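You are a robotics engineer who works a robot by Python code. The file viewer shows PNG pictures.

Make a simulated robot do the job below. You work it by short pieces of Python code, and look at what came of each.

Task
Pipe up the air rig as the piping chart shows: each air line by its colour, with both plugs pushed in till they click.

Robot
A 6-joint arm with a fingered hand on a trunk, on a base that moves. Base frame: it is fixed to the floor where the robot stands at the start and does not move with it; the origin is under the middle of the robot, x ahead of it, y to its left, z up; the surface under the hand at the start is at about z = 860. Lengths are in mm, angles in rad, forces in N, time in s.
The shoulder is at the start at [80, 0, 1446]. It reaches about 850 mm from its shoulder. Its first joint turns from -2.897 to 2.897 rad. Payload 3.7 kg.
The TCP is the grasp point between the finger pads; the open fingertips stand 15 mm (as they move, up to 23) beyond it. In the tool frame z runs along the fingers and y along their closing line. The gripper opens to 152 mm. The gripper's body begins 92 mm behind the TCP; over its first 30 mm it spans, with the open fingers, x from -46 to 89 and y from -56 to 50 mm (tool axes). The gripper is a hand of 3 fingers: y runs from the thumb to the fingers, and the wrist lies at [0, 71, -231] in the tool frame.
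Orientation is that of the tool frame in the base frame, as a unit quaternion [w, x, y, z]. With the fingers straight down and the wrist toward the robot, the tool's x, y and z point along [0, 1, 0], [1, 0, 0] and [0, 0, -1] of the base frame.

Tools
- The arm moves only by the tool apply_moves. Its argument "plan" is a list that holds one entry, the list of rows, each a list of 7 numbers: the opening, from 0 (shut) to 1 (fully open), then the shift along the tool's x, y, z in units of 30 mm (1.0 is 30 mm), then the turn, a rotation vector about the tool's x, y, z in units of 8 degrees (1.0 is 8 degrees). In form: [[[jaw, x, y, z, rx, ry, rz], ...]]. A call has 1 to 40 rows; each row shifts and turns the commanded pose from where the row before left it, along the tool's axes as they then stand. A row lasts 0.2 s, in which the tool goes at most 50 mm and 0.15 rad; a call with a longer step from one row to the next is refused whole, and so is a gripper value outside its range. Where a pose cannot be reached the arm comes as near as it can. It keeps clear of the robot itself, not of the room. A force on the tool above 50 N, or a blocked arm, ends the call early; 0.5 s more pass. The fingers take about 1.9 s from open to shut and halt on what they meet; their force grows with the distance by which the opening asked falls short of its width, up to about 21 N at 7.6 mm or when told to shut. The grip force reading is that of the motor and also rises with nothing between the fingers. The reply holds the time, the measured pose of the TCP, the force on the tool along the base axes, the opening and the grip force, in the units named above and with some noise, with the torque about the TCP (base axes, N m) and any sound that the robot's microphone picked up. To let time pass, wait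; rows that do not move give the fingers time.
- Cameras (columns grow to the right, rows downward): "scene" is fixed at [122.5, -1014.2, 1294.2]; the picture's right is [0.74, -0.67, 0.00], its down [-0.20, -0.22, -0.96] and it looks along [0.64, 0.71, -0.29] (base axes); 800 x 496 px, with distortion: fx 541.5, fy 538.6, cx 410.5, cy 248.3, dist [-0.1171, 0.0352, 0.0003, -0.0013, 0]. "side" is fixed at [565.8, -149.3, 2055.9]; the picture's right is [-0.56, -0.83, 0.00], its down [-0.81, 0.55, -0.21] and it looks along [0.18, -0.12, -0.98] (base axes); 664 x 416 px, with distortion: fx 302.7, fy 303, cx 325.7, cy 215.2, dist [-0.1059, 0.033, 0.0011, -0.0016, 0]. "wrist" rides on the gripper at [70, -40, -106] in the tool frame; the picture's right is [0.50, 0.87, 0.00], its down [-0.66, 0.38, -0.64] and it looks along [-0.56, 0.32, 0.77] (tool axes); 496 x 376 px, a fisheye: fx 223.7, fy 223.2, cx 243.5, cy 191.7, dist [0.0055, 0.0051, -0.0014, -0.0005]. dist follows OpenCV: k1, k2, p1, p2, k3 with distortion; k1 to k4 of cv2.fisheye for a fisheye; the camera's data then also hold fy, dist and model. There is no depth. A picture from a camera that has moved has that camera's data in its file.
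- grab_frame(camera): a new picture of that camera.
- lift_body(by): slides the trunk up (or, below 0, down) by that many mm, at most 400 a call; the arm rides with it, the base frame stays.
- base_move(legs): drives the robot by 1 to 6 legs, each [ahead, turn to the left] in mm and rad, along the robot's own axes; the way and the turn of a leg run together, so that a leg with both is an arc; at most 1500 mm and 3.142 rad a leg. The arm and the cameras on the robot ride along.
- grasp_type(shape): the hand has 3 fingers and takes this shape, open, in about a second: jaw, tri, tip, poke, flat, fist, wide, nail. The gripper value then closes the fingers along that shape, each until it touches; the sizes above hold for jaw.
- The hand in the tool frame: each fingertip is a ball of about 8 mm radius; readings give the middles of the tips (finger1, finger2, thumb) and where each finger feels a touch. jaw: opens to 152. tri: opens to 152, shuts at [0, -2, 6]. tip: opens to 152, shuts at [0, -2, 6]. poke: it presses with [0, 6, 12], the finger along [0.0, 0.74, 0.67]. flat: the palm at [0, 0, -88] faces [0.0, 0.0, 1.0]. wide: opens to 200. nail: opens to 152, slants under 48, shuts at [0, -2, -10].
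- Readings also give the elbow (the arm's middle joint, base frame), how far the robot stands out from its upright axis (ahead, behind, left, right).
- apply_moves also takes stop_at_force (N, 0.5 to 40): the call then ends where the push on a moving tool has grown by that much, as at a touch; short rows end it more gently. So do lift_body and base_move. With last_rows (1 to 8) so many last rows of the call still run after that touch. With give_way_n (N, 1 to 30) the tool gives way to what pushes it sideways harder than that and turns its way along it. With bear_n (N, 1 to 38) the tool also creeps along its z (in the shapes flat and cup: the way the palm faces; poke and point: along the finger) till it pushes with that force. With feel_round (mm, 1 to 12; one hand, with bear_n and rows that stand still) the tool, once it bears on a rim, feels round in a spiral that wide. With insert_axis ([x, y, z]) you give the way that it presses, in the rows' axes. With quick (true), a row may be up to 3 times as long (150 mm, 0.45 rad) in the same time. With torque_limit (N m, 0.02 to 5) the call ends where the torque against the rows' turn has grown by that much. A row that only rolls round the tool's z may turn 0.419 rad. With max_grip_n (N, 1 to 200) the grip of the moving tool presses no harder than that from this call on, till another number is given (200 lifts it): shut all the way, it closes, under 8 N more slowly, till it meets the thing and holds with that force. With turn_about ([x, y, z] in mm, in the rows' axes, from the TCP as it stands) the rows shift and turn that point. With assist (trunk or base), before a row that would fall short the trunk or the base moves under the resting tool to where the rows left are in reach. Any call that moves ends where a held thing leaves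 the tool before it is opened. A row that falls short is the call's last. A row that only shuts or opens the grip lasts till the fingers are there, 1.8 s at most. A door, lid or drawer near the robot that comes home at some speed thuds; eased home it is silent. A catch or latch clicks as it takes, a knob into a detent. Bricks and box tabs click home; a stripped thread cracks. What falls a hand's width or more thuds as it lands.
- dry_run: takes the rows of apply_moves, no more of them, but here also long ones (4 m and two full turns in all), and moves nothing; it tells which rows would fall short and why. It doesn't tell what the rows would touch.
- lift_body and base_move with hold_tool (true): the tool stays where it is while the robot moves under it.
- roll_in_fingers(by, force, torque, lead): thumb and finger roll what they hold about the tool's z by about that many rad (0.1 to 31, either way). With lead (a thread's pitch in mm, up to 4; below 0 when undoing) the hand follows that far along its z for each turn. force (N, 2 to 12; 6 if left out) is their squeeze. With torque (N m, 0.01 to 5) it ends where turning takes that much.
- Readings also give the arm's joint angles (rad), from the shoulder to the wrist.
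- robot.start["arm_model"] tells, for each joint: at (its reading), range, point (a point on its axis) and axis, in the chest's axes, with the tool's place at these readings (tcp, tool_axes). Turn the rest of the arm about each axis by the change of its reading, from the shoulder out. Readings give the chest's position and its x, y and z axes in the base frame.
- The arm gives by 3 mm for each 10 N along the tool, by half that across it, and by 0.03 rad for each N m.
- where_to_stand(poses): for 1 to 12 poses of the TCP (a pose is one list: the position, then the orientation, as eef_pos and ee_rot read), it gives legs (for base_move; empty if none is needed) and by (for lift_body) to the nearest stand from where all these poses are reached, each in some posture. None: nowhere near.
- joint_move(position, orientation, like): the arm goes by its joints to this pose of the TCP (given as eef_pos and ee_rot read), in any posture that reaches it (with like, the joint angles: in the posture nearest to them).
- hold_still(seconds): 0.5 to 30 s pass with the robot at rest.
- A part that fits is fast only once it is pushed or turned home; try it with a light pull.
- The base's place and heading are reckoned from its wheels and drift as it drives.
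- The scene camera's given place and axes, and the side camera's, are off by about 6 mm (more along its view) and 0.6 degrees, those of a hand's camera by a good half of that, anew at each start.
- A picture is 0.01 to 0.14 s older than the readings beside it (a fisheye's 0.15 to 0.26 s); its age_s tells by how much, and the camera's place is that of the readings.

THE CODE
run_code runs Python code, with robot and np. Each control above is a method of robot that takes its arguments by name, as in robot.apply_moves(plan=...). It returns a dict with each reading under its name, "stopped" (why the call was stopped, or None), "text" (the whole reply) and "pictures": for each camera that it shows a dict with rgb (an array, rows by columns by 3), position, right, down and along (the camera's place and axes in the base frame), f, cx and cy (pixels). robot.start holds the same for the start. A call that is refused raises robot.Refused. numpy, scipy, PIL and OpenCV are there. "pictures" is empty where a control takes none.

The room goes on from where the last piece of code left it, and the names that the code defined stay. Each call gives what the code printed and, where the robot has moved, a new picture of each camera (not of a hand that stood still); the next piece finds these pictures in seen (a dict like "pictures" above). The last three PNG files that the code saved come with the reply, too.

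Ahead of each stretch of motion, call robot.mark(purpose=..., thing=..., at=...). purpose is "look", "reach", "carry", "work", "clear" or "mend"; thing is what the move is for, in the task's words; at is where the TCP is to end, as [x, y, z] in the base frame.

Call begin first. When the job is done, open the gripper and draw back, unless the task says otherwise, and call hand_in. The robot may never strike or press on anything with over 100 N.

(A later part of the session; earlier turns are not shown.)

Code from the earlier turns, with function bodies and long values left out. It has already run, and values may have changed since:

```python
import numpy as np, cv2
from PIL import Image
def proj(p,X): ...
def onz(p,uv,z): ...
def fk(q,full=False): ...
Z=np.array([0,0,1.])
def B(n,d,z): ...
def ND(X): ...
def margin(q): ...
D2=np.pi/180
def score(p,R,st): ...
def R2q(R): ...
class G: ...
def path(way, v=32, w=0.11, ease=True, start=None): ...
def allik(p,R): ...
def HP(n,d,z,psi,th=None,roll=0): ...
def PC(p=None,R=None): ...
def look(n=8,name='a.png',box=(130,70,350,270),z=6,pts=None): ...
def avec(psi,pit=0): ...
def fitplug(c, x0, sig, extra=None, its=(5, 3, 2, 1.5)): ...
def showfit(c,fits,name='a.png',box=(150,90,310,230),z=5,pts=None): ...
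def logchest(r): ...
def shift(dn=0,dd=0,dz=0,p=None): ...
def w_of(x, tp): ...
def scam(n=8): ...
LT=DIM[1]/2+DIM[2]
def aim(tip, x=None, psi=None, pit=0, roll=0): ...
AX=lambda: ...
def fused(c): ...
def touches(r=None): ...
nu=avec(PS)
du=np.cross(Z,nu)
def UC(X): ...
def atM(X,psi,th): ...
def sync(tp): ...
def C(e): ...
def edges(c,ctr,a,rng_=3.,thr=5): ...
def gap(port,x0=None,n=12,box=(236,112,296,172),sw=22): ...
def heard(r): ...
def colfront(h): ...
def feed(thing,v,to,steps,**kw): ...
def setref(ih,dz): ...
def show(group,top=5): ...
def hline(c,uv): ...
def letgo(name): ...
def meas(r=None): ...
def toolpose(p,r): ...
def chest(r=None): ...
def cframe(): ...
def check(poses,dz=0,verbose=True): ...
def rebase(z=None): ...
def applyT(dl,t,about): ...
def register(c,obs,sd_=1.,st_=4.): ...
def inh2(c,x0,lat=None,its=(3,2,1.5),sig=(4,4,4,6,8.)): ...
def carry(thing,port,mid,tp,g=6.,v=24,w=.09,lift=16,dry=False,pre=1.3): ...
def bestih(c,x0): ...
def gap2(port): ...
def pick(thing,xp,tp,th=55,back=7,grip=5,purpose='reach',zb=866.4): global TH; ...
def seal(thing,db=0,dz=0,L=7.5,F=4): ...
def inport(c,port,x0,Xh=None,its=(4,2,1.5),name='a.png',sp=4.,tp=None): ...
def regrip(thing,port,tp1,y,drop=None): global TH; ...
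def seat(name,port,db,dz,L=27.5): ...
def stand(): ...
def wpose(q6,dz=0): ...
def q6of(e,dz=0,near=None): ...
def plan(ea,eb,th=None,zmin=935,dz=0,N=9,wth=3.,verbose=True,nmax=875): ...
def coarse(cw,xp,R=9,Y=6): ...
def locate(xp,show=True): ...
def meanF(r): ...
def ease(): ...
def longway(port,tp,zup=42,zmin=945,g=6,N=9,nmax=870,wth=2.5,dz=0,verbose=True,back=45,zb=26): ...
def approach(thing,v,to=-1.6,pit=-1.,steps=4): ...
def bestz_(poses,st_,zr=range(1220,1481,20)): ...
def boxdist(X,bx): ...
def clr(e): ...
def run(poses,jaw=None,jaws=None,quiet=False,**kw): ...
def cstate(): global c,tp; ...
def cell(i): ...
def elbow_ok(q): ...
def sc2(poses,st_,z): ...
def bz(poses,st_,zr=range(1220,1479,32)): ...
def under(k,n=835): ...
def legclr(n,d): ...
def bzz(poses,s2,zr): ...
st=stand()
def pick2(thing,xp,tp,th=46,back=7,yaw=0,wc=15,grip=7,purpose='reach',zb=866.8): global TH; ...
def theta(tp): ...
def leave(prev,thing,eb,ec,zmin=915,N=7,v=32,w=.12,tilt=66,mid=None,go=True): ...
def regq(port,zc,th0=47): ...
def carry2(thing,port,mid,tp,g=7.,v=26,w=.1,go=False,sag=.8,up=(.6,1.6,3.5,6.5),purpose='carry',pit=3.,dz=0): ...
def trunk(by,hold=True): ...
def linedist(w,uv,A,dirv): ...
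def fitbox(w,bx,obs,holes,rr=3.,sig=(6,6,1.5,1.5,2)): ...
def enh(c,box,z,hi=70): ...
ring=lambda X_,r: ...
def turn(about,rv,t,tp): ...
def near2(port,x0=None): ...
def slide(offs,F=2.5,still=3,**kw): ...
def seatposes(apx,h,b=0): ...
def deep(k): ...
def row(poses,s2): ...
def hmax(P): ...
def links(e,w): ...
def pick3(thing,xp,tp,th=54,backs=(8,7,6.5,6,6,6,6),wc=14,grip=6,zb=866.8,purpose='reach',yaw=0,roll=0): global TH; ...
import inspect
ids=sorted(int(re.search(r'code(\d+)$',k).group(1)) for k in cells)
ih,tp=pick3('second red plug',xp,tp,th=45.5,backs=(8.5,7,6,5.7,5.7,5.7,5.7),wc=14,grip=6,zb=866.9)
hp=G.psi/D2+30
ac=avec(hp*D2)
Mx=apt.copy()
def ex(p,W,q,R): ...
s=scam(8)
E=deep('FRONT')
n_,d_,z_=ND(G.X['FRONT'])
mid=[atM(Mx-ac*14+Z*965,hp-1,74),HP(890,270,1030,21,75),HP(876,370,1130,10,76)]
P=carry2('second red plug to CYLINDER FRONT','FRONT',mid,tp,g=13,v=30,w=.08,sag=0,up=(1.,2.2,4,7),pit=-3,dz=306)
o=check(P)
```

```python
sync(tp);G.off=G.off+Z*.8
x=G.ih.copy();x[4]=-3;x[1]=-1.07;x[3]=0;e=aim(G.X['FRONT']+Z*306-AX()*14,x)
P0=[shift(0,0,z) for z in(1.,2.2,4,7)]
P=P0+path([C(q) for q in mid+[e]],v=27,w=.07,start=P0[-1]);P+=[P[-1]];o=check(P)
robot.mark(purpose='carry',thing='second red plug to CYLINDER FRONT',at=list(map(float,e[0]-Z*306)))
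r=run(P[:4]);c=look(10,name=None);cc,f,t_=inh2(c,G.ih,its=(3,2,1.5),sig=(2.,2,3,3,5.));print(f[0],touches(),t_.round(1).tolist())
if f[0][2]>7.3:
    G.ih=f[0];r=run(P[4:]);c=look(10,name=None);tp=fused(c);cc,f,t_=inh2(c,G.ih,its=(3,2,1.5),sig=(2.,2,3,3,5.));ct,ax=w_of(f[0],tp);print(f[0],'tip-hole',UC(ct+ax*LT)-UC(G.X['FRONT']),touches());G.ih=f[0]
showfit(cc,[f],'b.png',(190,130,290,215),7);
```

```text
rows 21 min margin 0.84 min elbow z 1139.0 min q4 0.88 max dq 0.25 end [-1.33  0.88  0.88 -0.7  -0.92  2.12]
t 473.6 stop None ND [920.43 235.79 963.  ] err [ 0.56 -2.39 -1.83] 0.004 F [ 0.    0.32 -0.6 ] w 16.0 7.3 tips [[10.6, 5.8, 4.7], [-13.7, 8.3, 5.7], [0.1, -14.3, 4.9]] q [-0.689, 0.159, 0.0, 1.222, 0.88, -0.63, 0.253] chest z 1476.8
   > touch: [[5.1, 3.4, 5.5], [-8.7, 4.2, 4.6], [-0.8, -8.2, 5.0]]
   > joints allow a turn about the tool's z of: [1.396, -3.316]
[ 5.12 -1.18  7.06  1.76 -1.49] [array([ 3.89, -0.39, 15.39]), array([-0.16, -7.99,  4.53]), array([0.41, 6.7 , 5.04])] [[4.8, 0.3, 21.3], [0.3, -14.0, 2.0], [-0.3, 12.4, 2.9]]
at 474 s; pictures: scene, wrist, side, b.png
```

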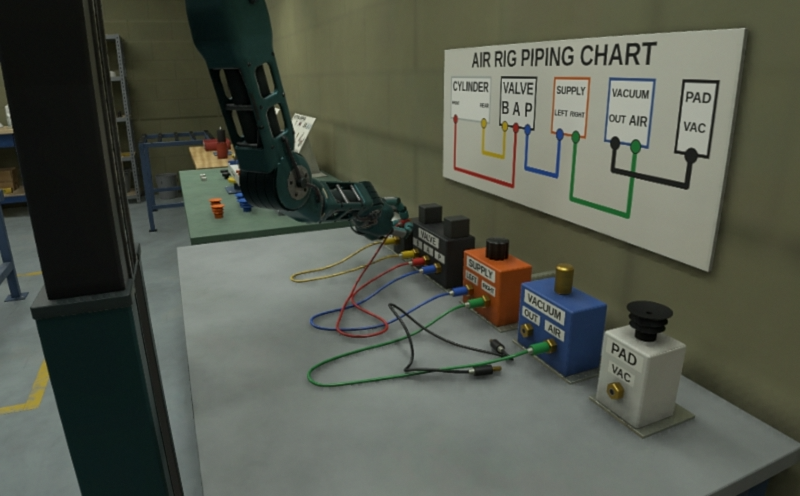

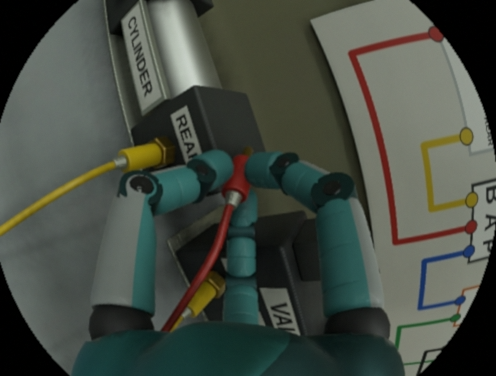

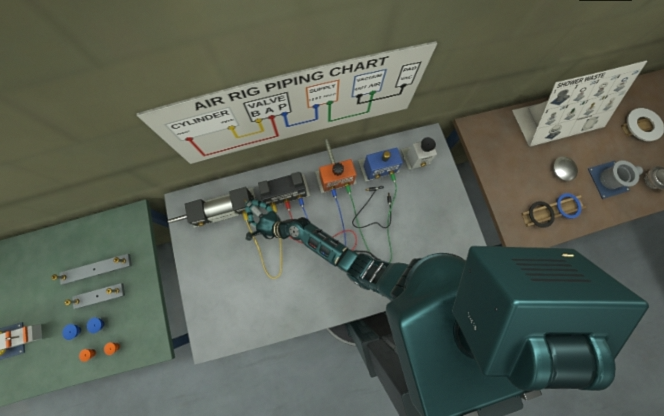

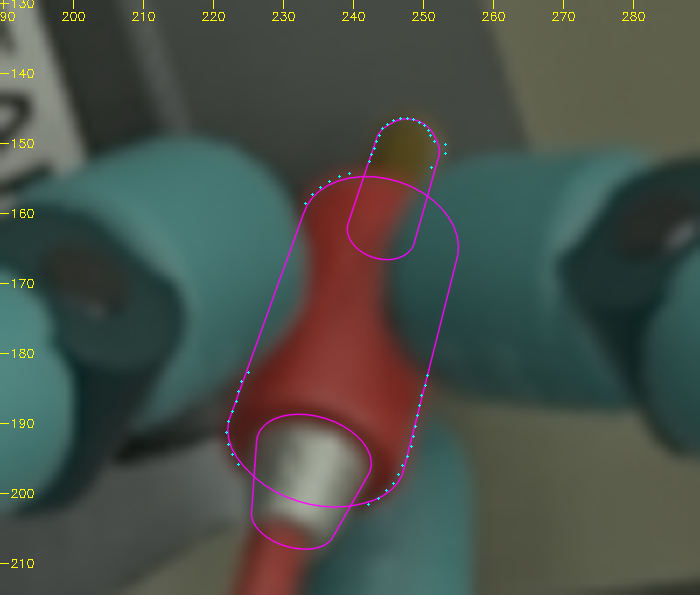

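```python
G.ih=f[0];r=run(P[4:]);c=look(10,name=None);tp=fused(c);cc,f,t_=inh2(c,G.ih,its=(3,2,1.5),sig=(2.,2,3,3,5.));ct,ax=w_of(f[0],tp);print(f[0],'tip-hole',UC(ct+ax*LT)-UC(G.X['FRONT']),touches(),t_.round(1).tolist());G.ih=f[0]
showfit(cc,[f],'b.png',(190,130,290,215),7);
```

```text
t 477.6 stop None ND [ 859.76  452.7  1211.2 ] err [ 0.59 -2.5  -0.64] 0.002 F [ 0.85 -0.98 -0.2 ] w 17.6 7.2 tips [[9.1, 3.8, 3.6], [-13.7, 8.7, 4.5], [0.1, -14.3, 4.9]] q [-1.321, 0.871, 0.0, 0.89, -0.689, -0.922, 2.107] chest z 1476.8
   > touch: [[4.0, 3.2, 4.9], [-9.1, 3.6, 5.1], [-0.7, -9.5, 4.7]]
   > joints allow a turn about the tool's z of: [0.524, -0.698]
[ 4.47 -1.33  5.48  1.04  0.51] tip-hole [-14.93  -0.79 303.02] [array([ 3.03, -0.77, 14.54]), array([ 0.15, -7.67,  3.77]), array([-0.04,  7.88,  4.58])] [[3.1, 1.3, 19.4], [-0.8, -14.4, 2.6], [-0.3, 12.4, 2.9]]
at 478 s; pictures: scene, wrist, side, b.png
```

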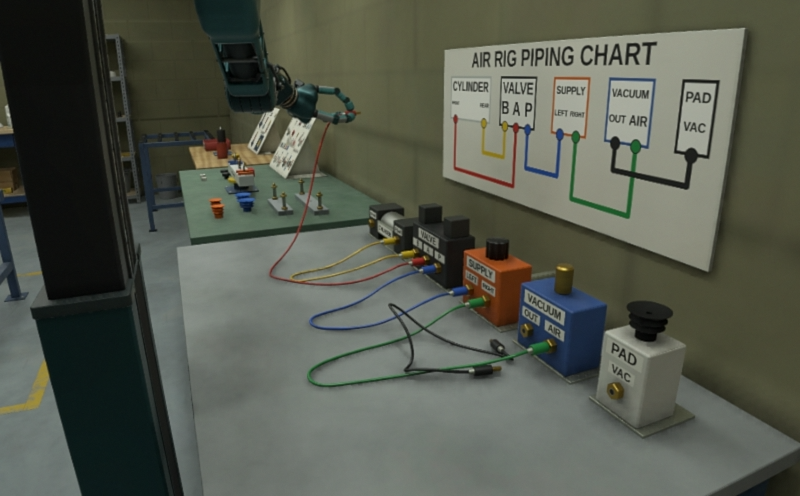

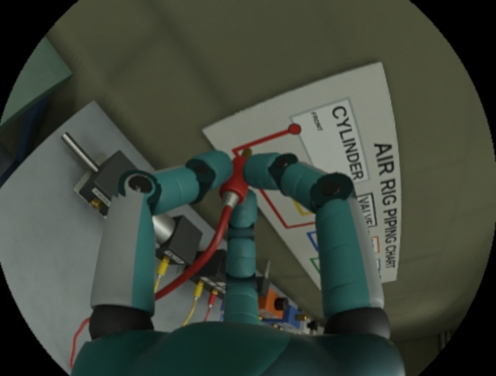

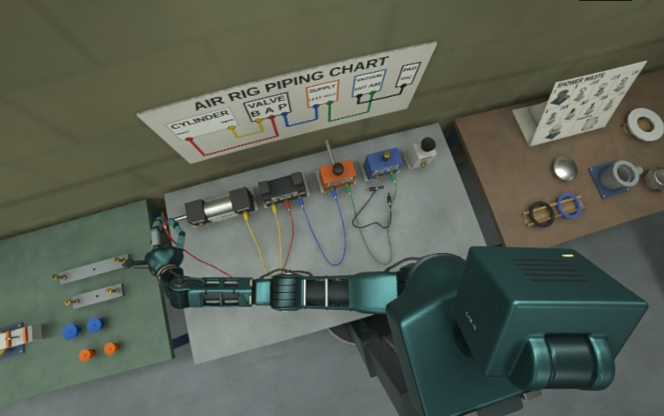

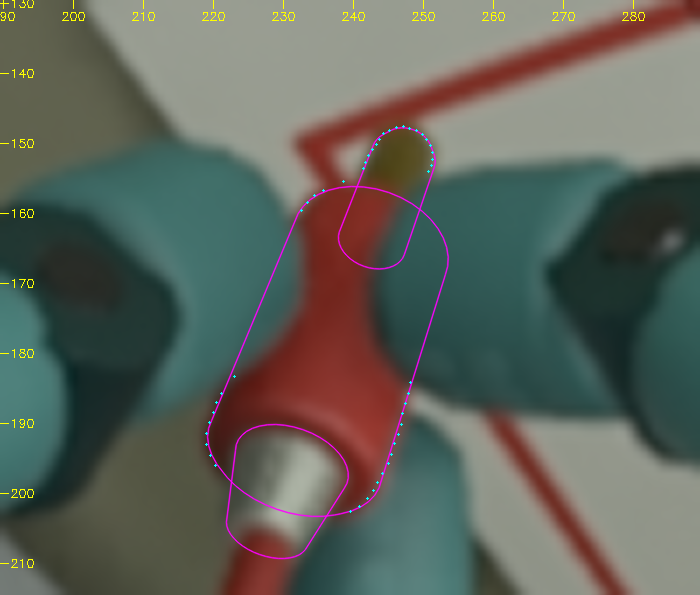

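```python
r=trunk(-303,hold=False);print(ND(np.array(r['force'])),touches(),r['elbow'])
ih,Xh,tp=gap('FRONT',G.ih,box=(205,115,295,210))
```

```text
trunk None [] 1176.5 1172.8 moved [   1.74    1.42 -302.  ] fk-meas [ 0.65 -0.97 -2.53] w 15.5 6.9
[ 0.09 -0.6   0.4 ] [array([ 4.1 , -0.09, 13.59]), array([-0.54, -7.76,  4.63]), array([0.44, 7.27, 4.81])] [591.9, -53.4, 982.8]
hole [ 0.25 -1.  ] 205 Xh-map [-2.04  1.26  0.  ] 
ih [ 5.19 -0.9   5.46  5.05  1.46] [0.43 0.24 0.29 0.69 0.73] f1 [ 3.08  1.26 19.44] 
tip-hole [-11.88   1.22   0.88] yaw,pitch [4.9 4.2] z of 3 readings [906.7 909.2 909.6]
at 482 s; pictures: scene, wrist, side, a.png
```

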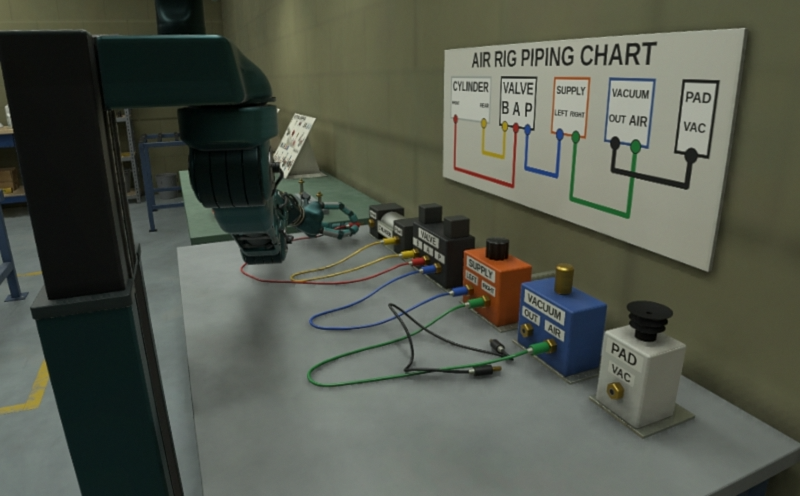

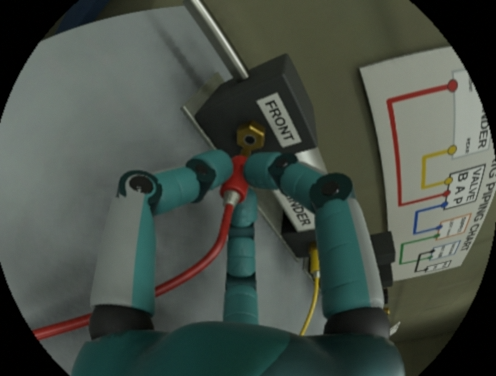

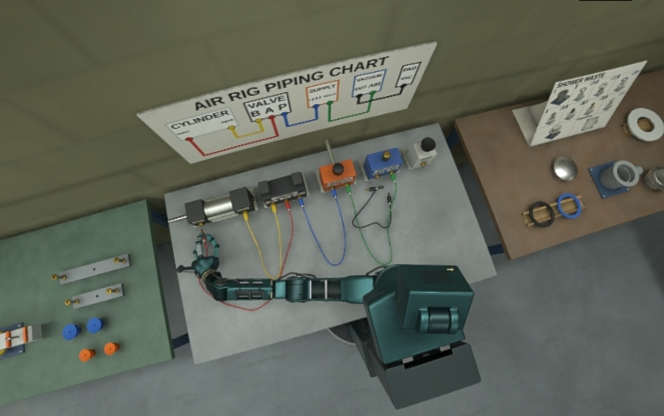

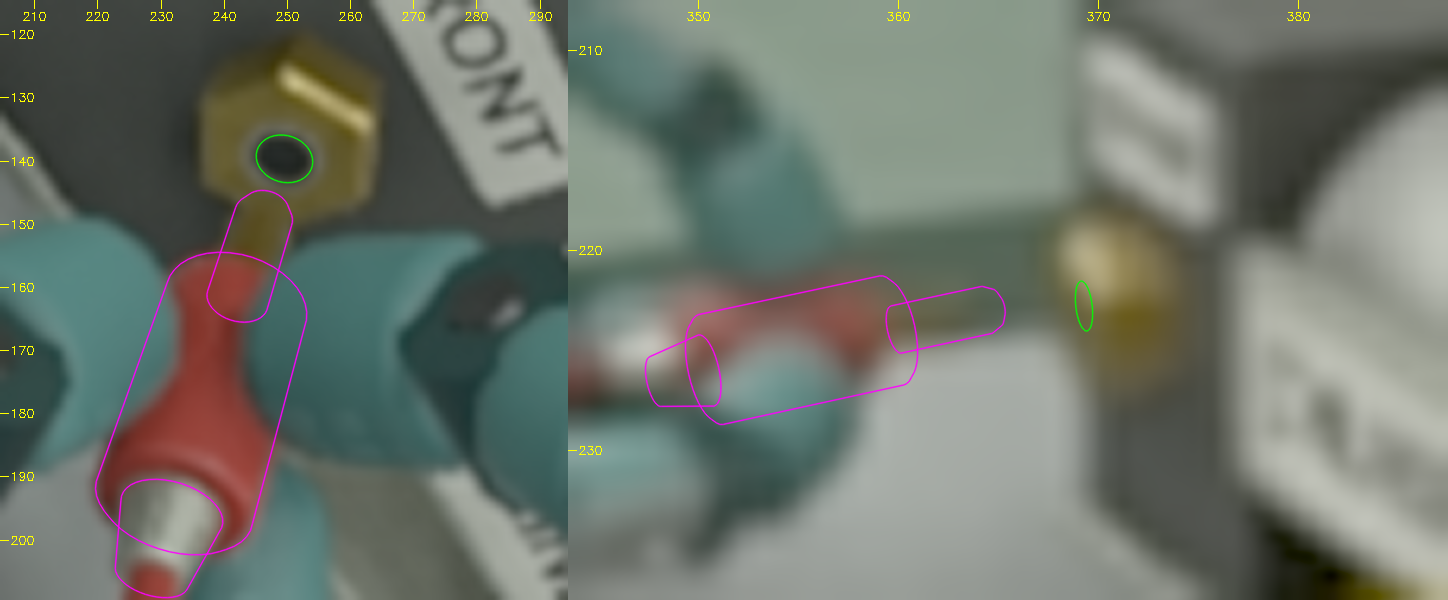

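```python
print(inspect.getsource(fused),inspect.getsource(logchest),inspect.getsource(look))
G.chest[2]=1175.
ih,Xh,tp=gap('FRONT',ih,n=20,box=(205,115,295,210))
```

```text
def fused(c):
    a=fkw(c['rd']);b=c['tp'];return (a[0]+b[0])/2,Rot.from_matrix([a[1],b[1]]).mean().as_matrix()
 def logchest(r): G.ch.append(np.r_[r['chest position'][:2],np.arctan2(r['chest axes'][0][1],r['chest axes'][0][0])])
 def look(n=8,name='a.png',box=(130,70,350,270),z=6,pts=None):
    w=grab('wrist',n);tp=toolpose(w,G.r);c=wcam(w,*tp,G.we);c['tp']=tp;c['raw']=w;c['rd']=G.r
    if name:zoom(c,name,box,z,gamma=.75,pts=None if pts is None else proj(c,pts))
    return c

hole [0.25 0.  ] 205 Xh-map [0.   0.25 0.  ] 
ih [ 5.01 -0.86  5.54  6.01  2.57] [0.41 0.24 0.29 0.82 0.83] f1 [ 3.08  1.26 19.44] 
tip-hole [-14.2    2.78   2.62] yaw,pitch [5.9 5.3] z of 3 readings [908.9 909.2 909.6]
at 482 s; pictures: a.png
```

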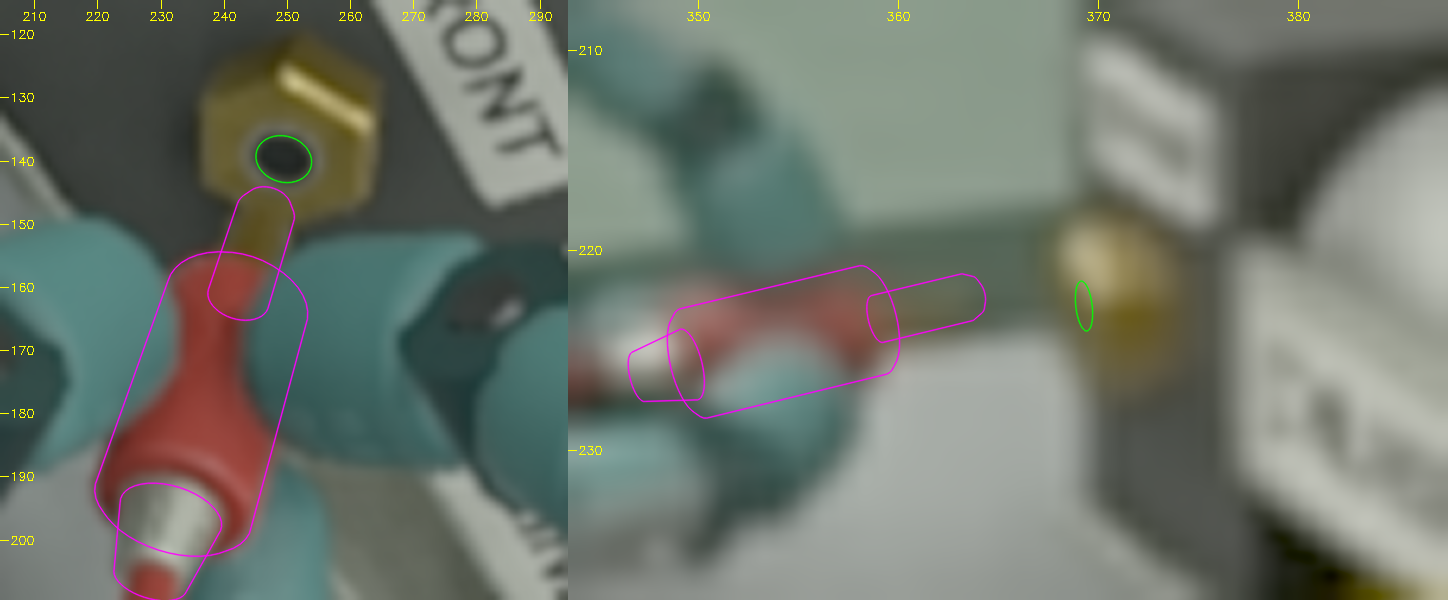

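```python
G.ih=ih;v=setref(ih,-1.1)
r=approach('second red plug into CYLINDER FRONT',v,to=-2,pit=1.,steps=5)
v,tp1=near2('FRONT');print(touches())
```

```text
tip-hole used [-12.45   1.83   1.52]
track 2294 corr [-2.34  0.52  0.11  0.09 -0.07  0.  ] rms 0.023 of 0.169
[ 5.09 -0.87  5.38  5.83  1.46] tip-hole [-5.8   0.37  0.25] yaw pitch [0.8 0.8] ref-hole [-40.91   1.28  -5.49] theta 73.3 F [-0.32 -0.63 -0.3 ] 6.8
[array([ 3.6 , -0.72, 13.63]), array([ 1.  , -7.83,  3.87]), array([0.5 , 7.11, 4.29])]
at 483 s; pictures: scene, wrist, side, a.png
```

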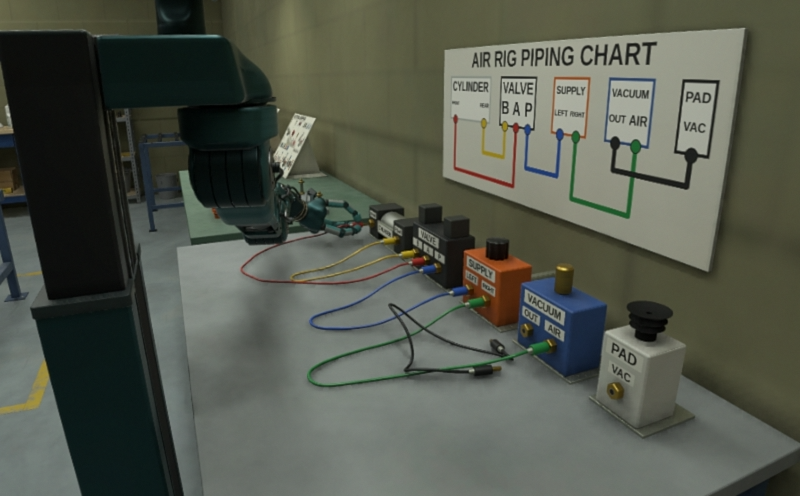

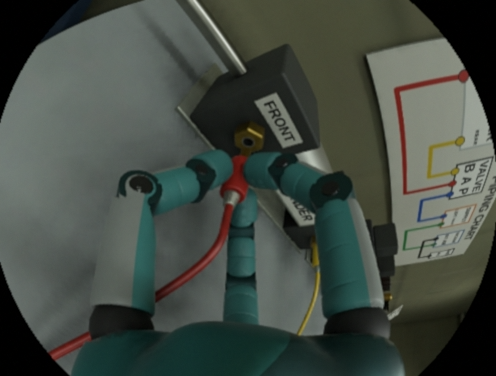

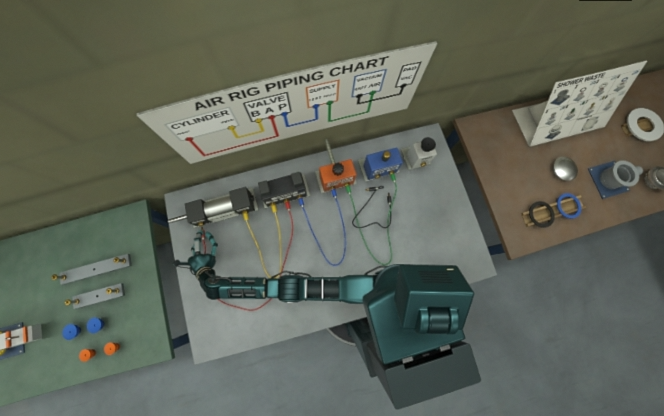

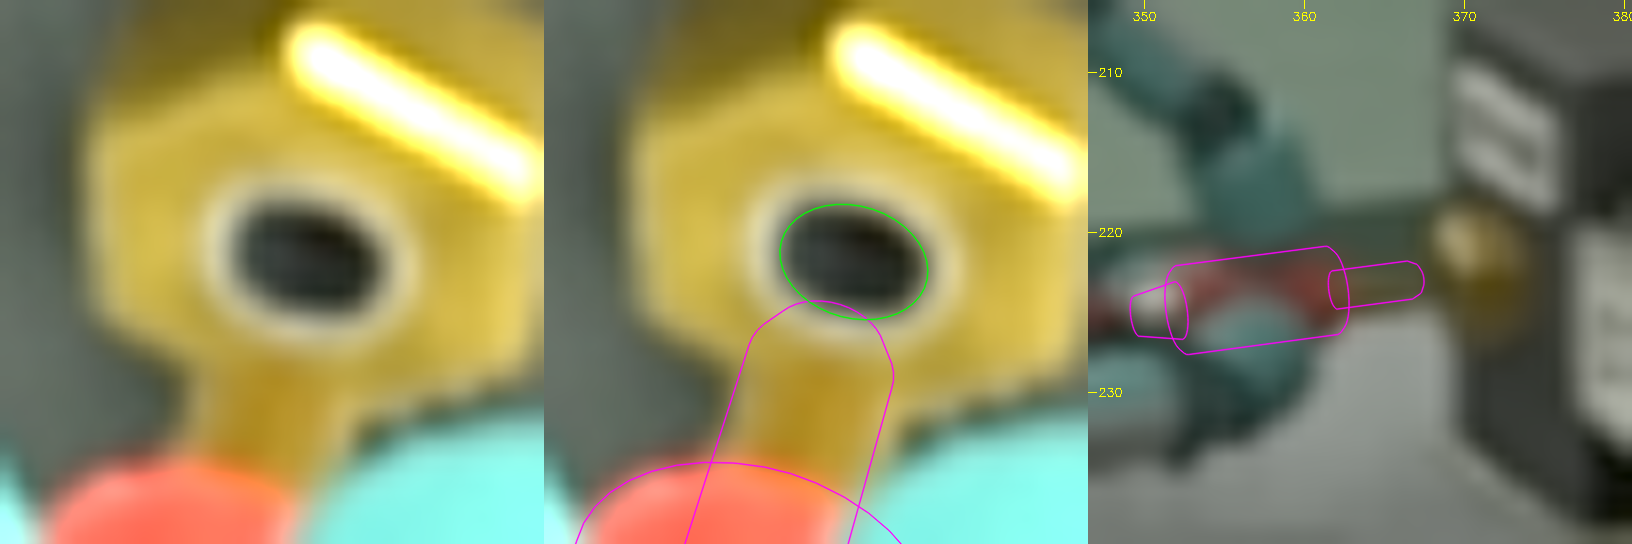

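```python
box=np.array((215,130,265,212));ims=[]
cn=look(30,name=None)
for k_,hi in((cc,110),(G.last[0],110),(cn,110)):
    a=enh(k_,box,10,hi)
    for y in range(130,212,10):cv2.line(a,(0,int((y-130+.5)*10)),(500,int((y-130+.5)*10)),(0,0,255),1)
    for x in range(220,265,10):cv2.line(a,(int((x-215+.5)*10),0),(int((x-215+.5)*10),820),(0,0,255),1)
    ims.append(a)
Image.fromarray(np.hstack(ims)).save('a.png');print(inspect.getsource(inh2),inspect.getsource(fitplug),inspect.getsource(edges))
```

```text
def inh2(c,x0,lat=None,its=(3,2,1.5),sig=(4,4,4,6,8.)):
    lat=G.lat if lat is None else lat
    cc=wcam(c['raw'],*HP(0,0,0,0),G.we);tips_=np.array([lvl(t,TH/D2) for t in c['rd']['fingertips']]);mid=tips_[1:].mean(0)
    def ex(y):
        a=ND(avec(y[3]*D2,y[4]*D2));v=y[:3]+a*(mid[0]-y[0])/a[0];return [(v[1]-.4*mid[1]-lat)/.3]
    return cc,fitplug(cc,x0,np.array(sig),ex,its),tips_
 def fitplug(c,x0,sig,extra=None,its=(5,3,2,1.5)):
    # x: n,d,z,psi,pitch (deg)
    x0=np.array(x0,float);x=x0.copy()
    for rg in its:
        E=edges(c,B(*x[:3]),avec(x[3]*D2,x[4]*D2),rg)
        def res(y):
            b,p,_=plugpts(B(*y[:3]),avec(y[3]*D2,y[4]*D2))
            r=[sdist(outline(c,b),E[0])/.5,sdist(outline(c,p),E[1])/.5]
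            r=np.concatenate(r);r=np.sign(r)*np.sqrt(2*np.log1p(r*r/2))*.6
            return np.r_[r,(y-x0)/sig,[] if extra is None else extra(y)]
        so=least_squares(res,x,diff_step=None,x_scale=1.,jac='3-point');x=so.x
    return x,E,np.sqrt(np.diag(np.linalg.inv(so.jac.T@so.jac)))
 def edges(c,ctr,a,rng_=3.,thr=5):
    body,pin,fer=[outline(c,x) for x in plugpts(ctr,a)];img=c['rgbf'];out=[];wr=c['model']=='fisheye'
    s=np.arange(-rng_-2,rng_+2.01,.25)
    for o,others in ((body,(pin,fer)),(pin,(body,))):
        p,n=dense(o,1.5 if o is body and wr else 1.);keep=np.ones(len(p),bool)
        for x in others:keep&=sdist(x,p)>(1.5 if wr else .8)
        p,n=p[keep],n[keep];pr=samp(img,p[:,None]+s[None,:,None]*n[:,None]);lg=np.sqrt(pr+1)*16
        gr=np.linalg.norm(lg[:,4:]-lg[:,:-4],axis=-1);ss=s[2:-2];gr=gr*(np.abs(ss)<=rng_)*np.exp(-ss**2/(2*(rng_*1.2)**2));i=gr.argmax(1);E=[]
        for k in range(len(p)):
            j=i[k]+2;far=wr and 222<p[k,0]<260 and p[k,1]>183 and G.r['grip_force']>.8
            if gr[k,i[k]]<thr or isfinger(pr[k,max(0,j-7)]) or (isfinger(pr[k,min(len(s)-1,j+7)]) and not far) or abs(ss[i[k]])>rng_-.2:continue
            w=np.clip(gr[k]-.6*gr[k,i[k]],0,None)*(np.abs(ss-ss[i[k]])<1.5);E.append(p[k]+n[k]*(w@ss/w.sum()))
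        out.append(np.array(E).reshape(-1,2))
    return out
at 483 s; pictures: a.png
```

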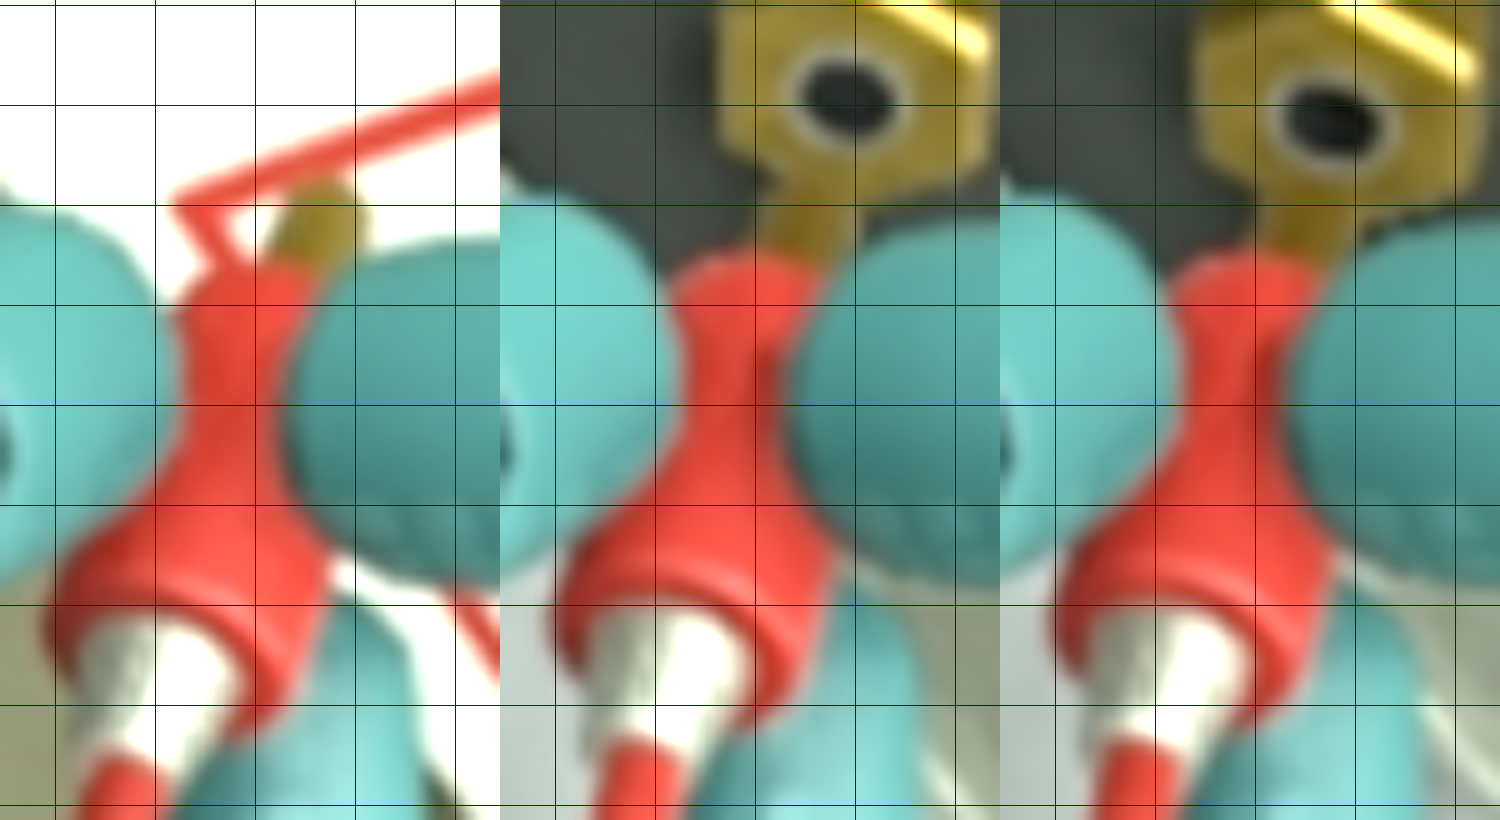

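```python
_edges0=edges
def edges(c,ctr,a,rng_=3.,thr=5):
    E=_edges0(c,ctr,a,rng_,thr)
    if getattr(G,'notip',0) and c['model']=='fisheye' and len(E[1]):
        u=proj(c,ctr+a*(LT-7.5))[0];t=proj(c,ctr+a*LT)[0]-u;t/=np.linalg.norm(t);E[1]=E[1][(E[1]-u)@t<.5]
    return E
G.notip=1
for x0 in([5.2,-1.2,5.5,1.5,-.5],[5.2,-1.2,5.5,-1,-3],[5.2,-1.2,5.5,4,1]):
    cc_,f,t_=inh2(cn,np.array(x0),its=(2,1.5,1.5),sig=(4,4,4,6,8.));print(f[0],f[2],proj(cc_,B(*f[0][:3])+avec(f[0][3]*D2,f[0][4]*D2)*LT))
showfit(cc_,[f],'b.png',(205,130,280,215),8)
v,tp1=near2('FRONT',np.array([5.2,-1.2,5.5,1.5,-.5]))
```

```text
[ 5.28 -0.96  5.27  4.09 -0.17] [0.43 0.26 0.37 1.55 1.99] [[245.98 147.67]]
[ 5.26 -0.97  5.22  3.79 -0.73] [0.44 0.27 0.37 1.56 1.99] [[245.7  147.99]]
[ 5.27 -0.94  5.29  4.55  0.16] [0.44 0.27 0.38 1.71 2.26] [[246.03 147.35]]
track 2294 corr [-2.34  0.52  0.11  0.09 -0.07  0.  ] rms 0.023 of 0.169
[ 5.29 -0.95  5.27  4.17 -0.18] tip-hole [-5.61 -0.61 -0.73] yaw pitch [-0.8 -0.8] ref-hole [-40.91   1.28  -5.49] theta 73.3 F [-0.32 -0.63 -0.3 ] 6.8
at 483 s; pictures: b.png, a.png
```

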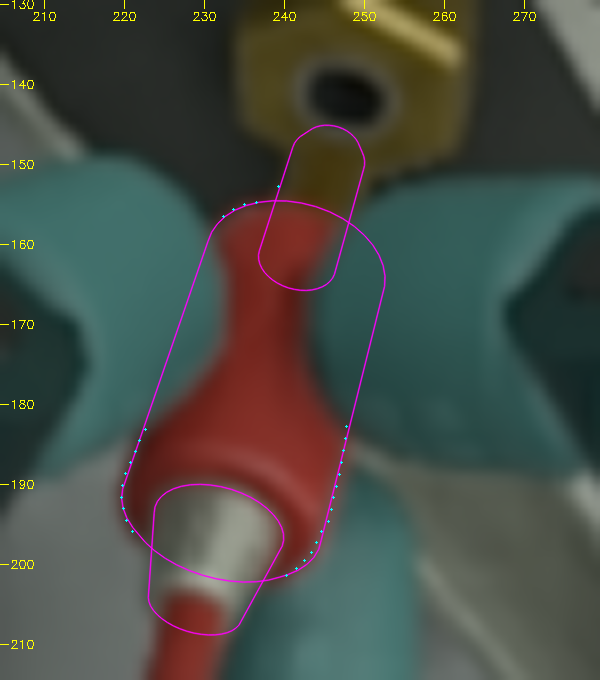

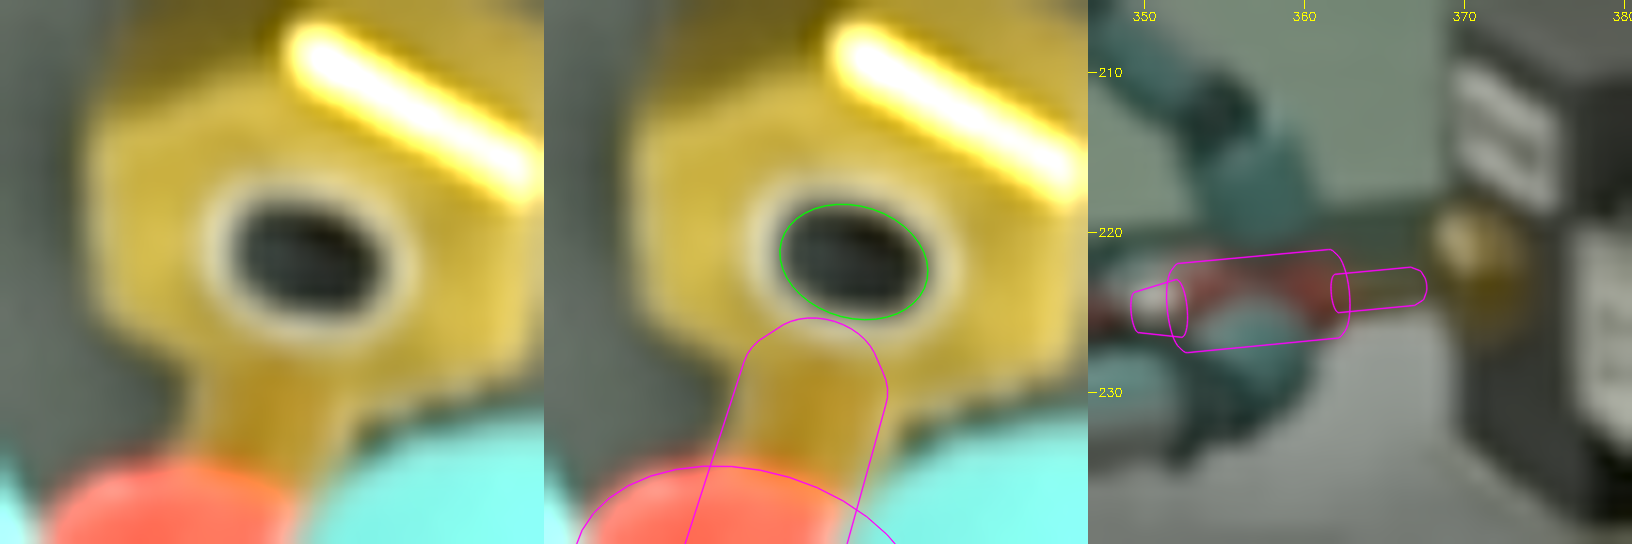

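```python
cw1,ct,ax=G.nr;Xh=G.ref[1];tip=ct+ax*LT;u0=proj(cw1,tip)[0]
J=np.array([proj(cw1,tip+e_)[0]-u0 for e_ in(AX(),du,Z)]).T;print(J.round(2))
for dn in(-1,-.3,.5):print(dn,np.linalg.solve(J[:,1:],np.array([-.7,3.6])-J[:,0]*dn).round(2))
x=np.array([5.3,-1.25,5.45,1.5,-.3]);ct2,ax2=w_of(x,tp1);print(UC(ct2+ax2*LT)-UC(Xh),np.degrees([np.arctan2(ax2@du,ax2@nu),np.arcsin(ax2[2])]))
g=cn['rgbf'];print('blue channel along pin axis');
for y in range(141,152):print(y,g[y,242:251,2].round().astype(int),g[y,242:251,0].round().astype(int))
```

```text
[[ 0.27 -0.71  1.15]
 [-0.89 -0.96 -0.38]]
-1 [-2.14 -1.71]
-0.3 [-2.61 -2.16]
0.5 [-3.14 -2.68]
[-5.68 -2.3  -0.62] [-3.51 -0.97]
blue channel along pin axis
141 [37 28 14 11 10  8  6  4  3] [51 33 15 10 10  8  6  6  5]
142 [36 28 15 11 10  9  7  6  5] [50 33 16 11 10  9  8  7  6]
143 [32 29 19 12 10  8  7  7  6] [49 37 23 13  9  8  7  6  6]
144 [26 30 27 20 13 10  8  7  7] [47 43 34 24 15 10  9  8  8]
145 [18 26 30 28 24 22 20 18 18] [44 46 44 38 31 27 24 22 23]
146 [14 18 23 28 32 34 33 30 30] [43 45 45 46 46 46 43 41 42]
147 [13 14 15 18 22 25 25 26 26] [43 43 44 44 45 46 45 45 47]
148 [13 11 10 10 11 13 15 16 17] [42 42 42 41 41 42 43 44 46]
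149 [13 10  8  6  6  8 10 11 13] [40 40 41 41 41 42 43 44 45]
150 [13  9  7  6  6  7  8 11 15] [39 40 41 41 42 43 43 45 46]
151 [13  8  6  6  6  8  9 14 20] [40 40 40 41 42 44 44 46 49]
at 483 s; pictures: none, as the robot has not moved
```

```python
ref_=PC(*tp1)
E=[turn(ref_,Z*2.5*D2*t,AX()*2.*t+du*1.4*t+Z*1.6*t,tp1) for t in(.4,.8,1,1)]
r=run(E,quiet=True);G.notip=0
v,tp1=near2('FRONT',np.array([5.3,-1.25,5.45,1.2,-.5]))
```

```text
track 2081 corr [-0.18  0.58  0.74  0.26 -0.19 -0.04] rms 0.02 of 0.166
[ 5.15 -1.    5.65  3.84  2.08] tip-hole [-2.42  2.58  2.41] yaw pitch [1.3 1.4] ref-hole [-37.63   3.16  -3.92] theta 73.3 F [ 0.19  0.38 -0.6 ] 7.3
at 484 s; pictures: scene, wrist, side, a.png
```

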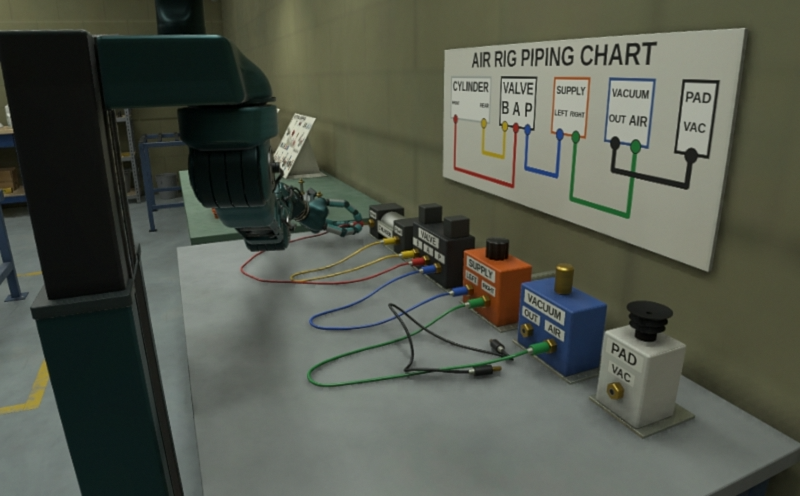

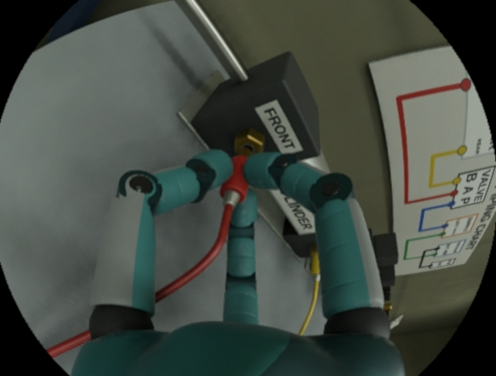

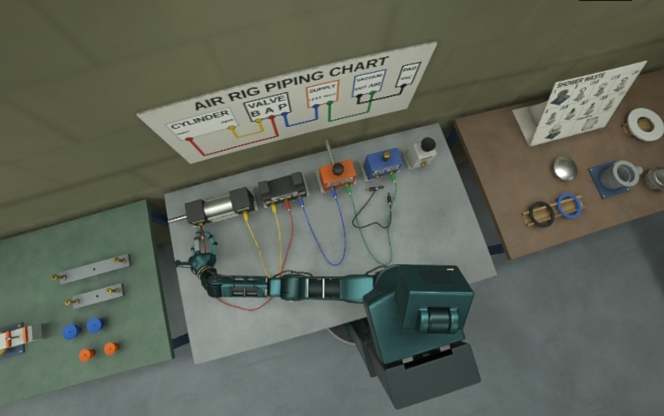

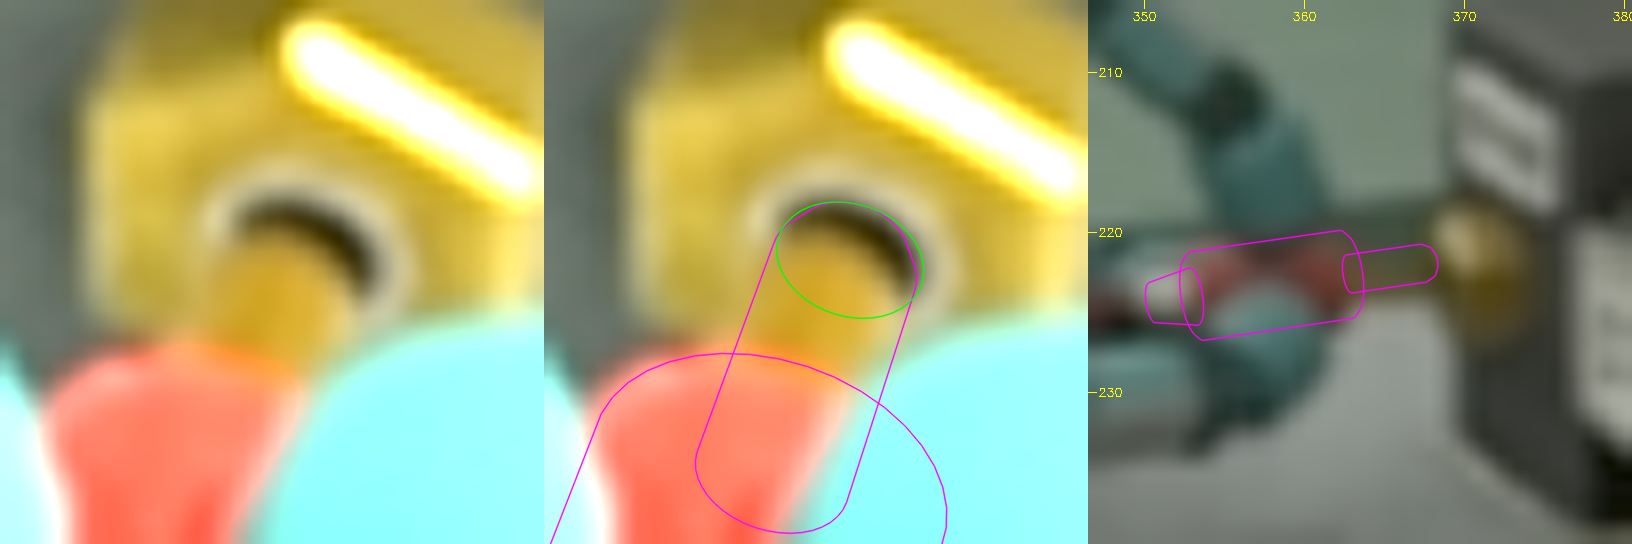

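```python
r=feed('second red plug into CYLINDER FRONT',np.array([-1.5,.8,-.5]),6.,8,stop_at_force=3);print(r['stopped'],heard(r))
G.notip=1;v,tp1=near2('FRONT',np.array([5.3,-1.25,5.45,1.2,-.5]));print(touches())
```

```text
None []
track 1793 corr [-1.05  0.13  0.49  0.15 -0.05  0.01] rms 0.024 of 0.165
[ 5.13 -1.01  5.39  4.06  0.06] tip-hole [4.67 1.52 1.63] yaw pitch [ 1.5 -0.7] ref-hole [-30.53   1.99  -3.33] theta 73.2 F [-0.98 -0.85 -0.7 ] 6.6
[array([ 3.06, -0.2 , 14.31]), array([-0.18, -8.01,  4.08]), array([0.62, 7.36, 4.7 ])]
at 486 s; pictures: scene, wrist, side, a.png
```

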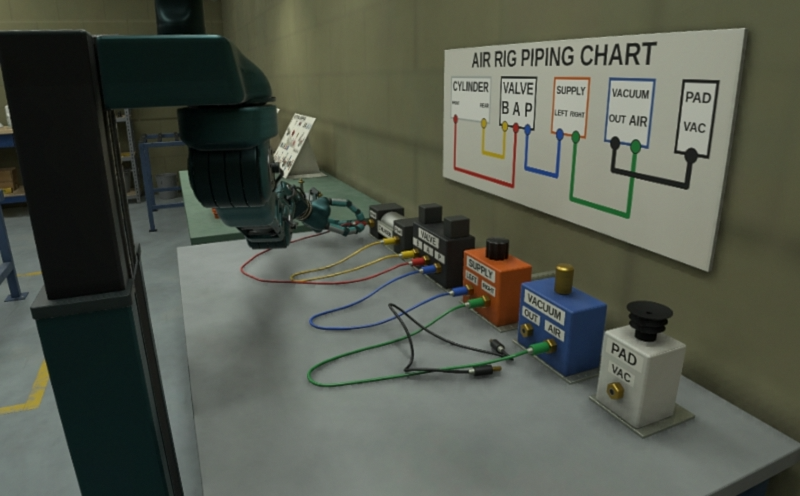

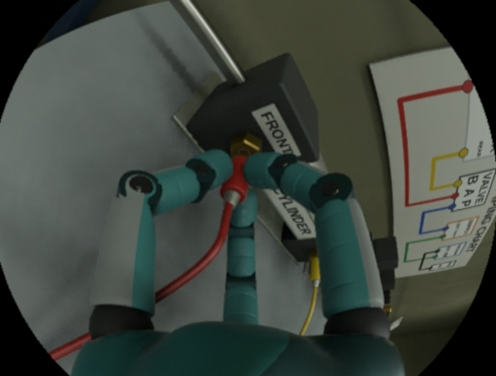

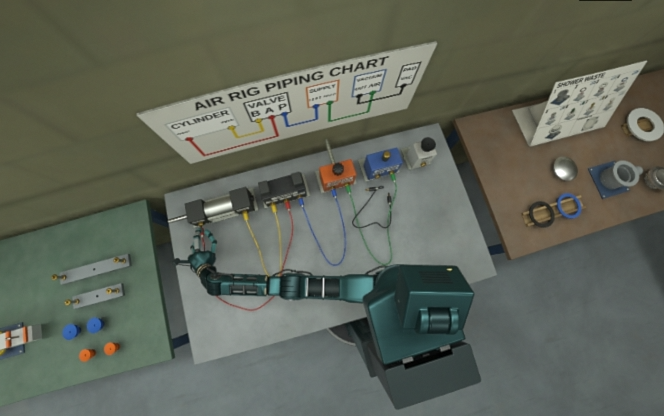

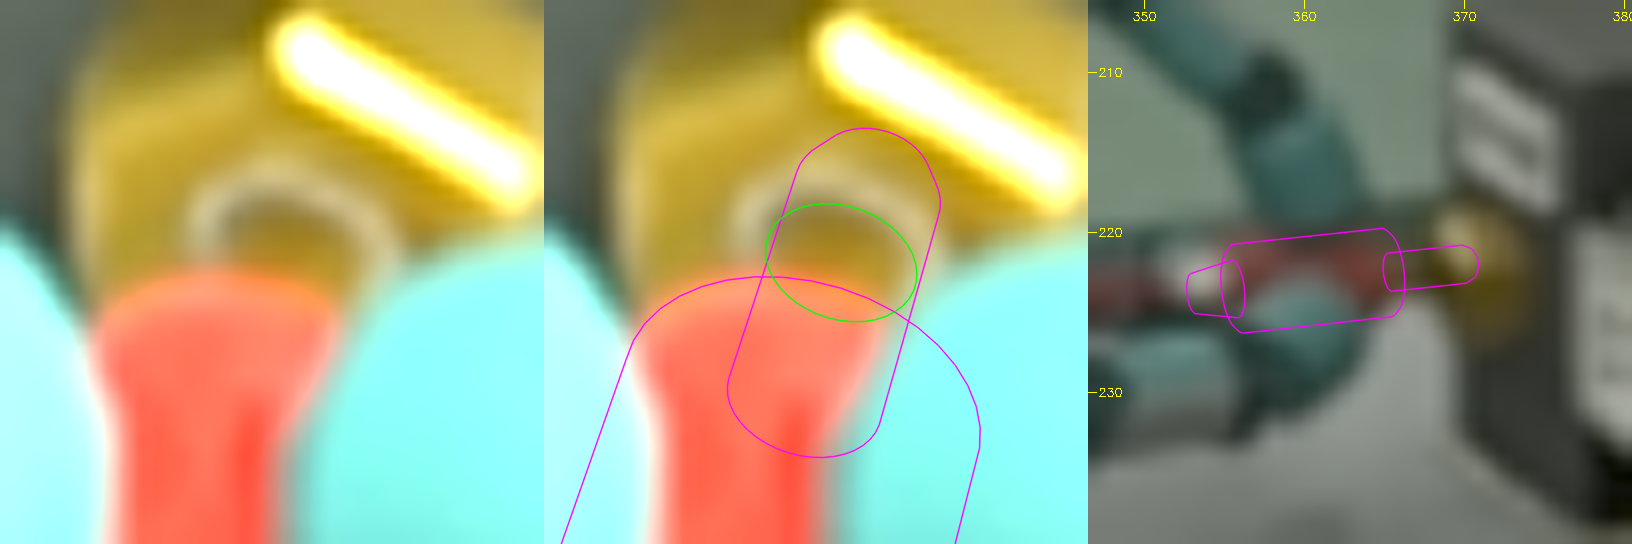

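```python
G.notip=0
y3,tp3=seat('second red plug','CYLINDER FRONT',-.4,-.9,L=25.5)
```

```text
push: stop None [] F [-21.39  -4.44   1.  ] moved [11.52  0.77  0.2 ] cmd-meas [11.82  0.6  -0.92] w 17.7 21.3 [[0.7, -0.1, 18.9], [-1.7, -13.9, 1.9], [-0.0, 11.7, 3.5]]
push: stop None ['heard: snap'] F [-23.32  -5.29   0.2 ] moved [3.99 0.34 0.9 ] cmd-meas [13.83  0.26 -1.82]
pull: None [] F [5.22 1.41 0.4 ] ['mean force: [5.57, 0.01, 0.46]'] moved [-0.96 -1.57 -0.4 ]
plug [899.96 453.65 904.36   0.42  -0.29] centre-hole [-14.14   0.02   0.19] depth 15.9 ref-hole [-15.57   1.45  -3.55]
at 491 s; pictures: scene, wrist, side, a.png
```

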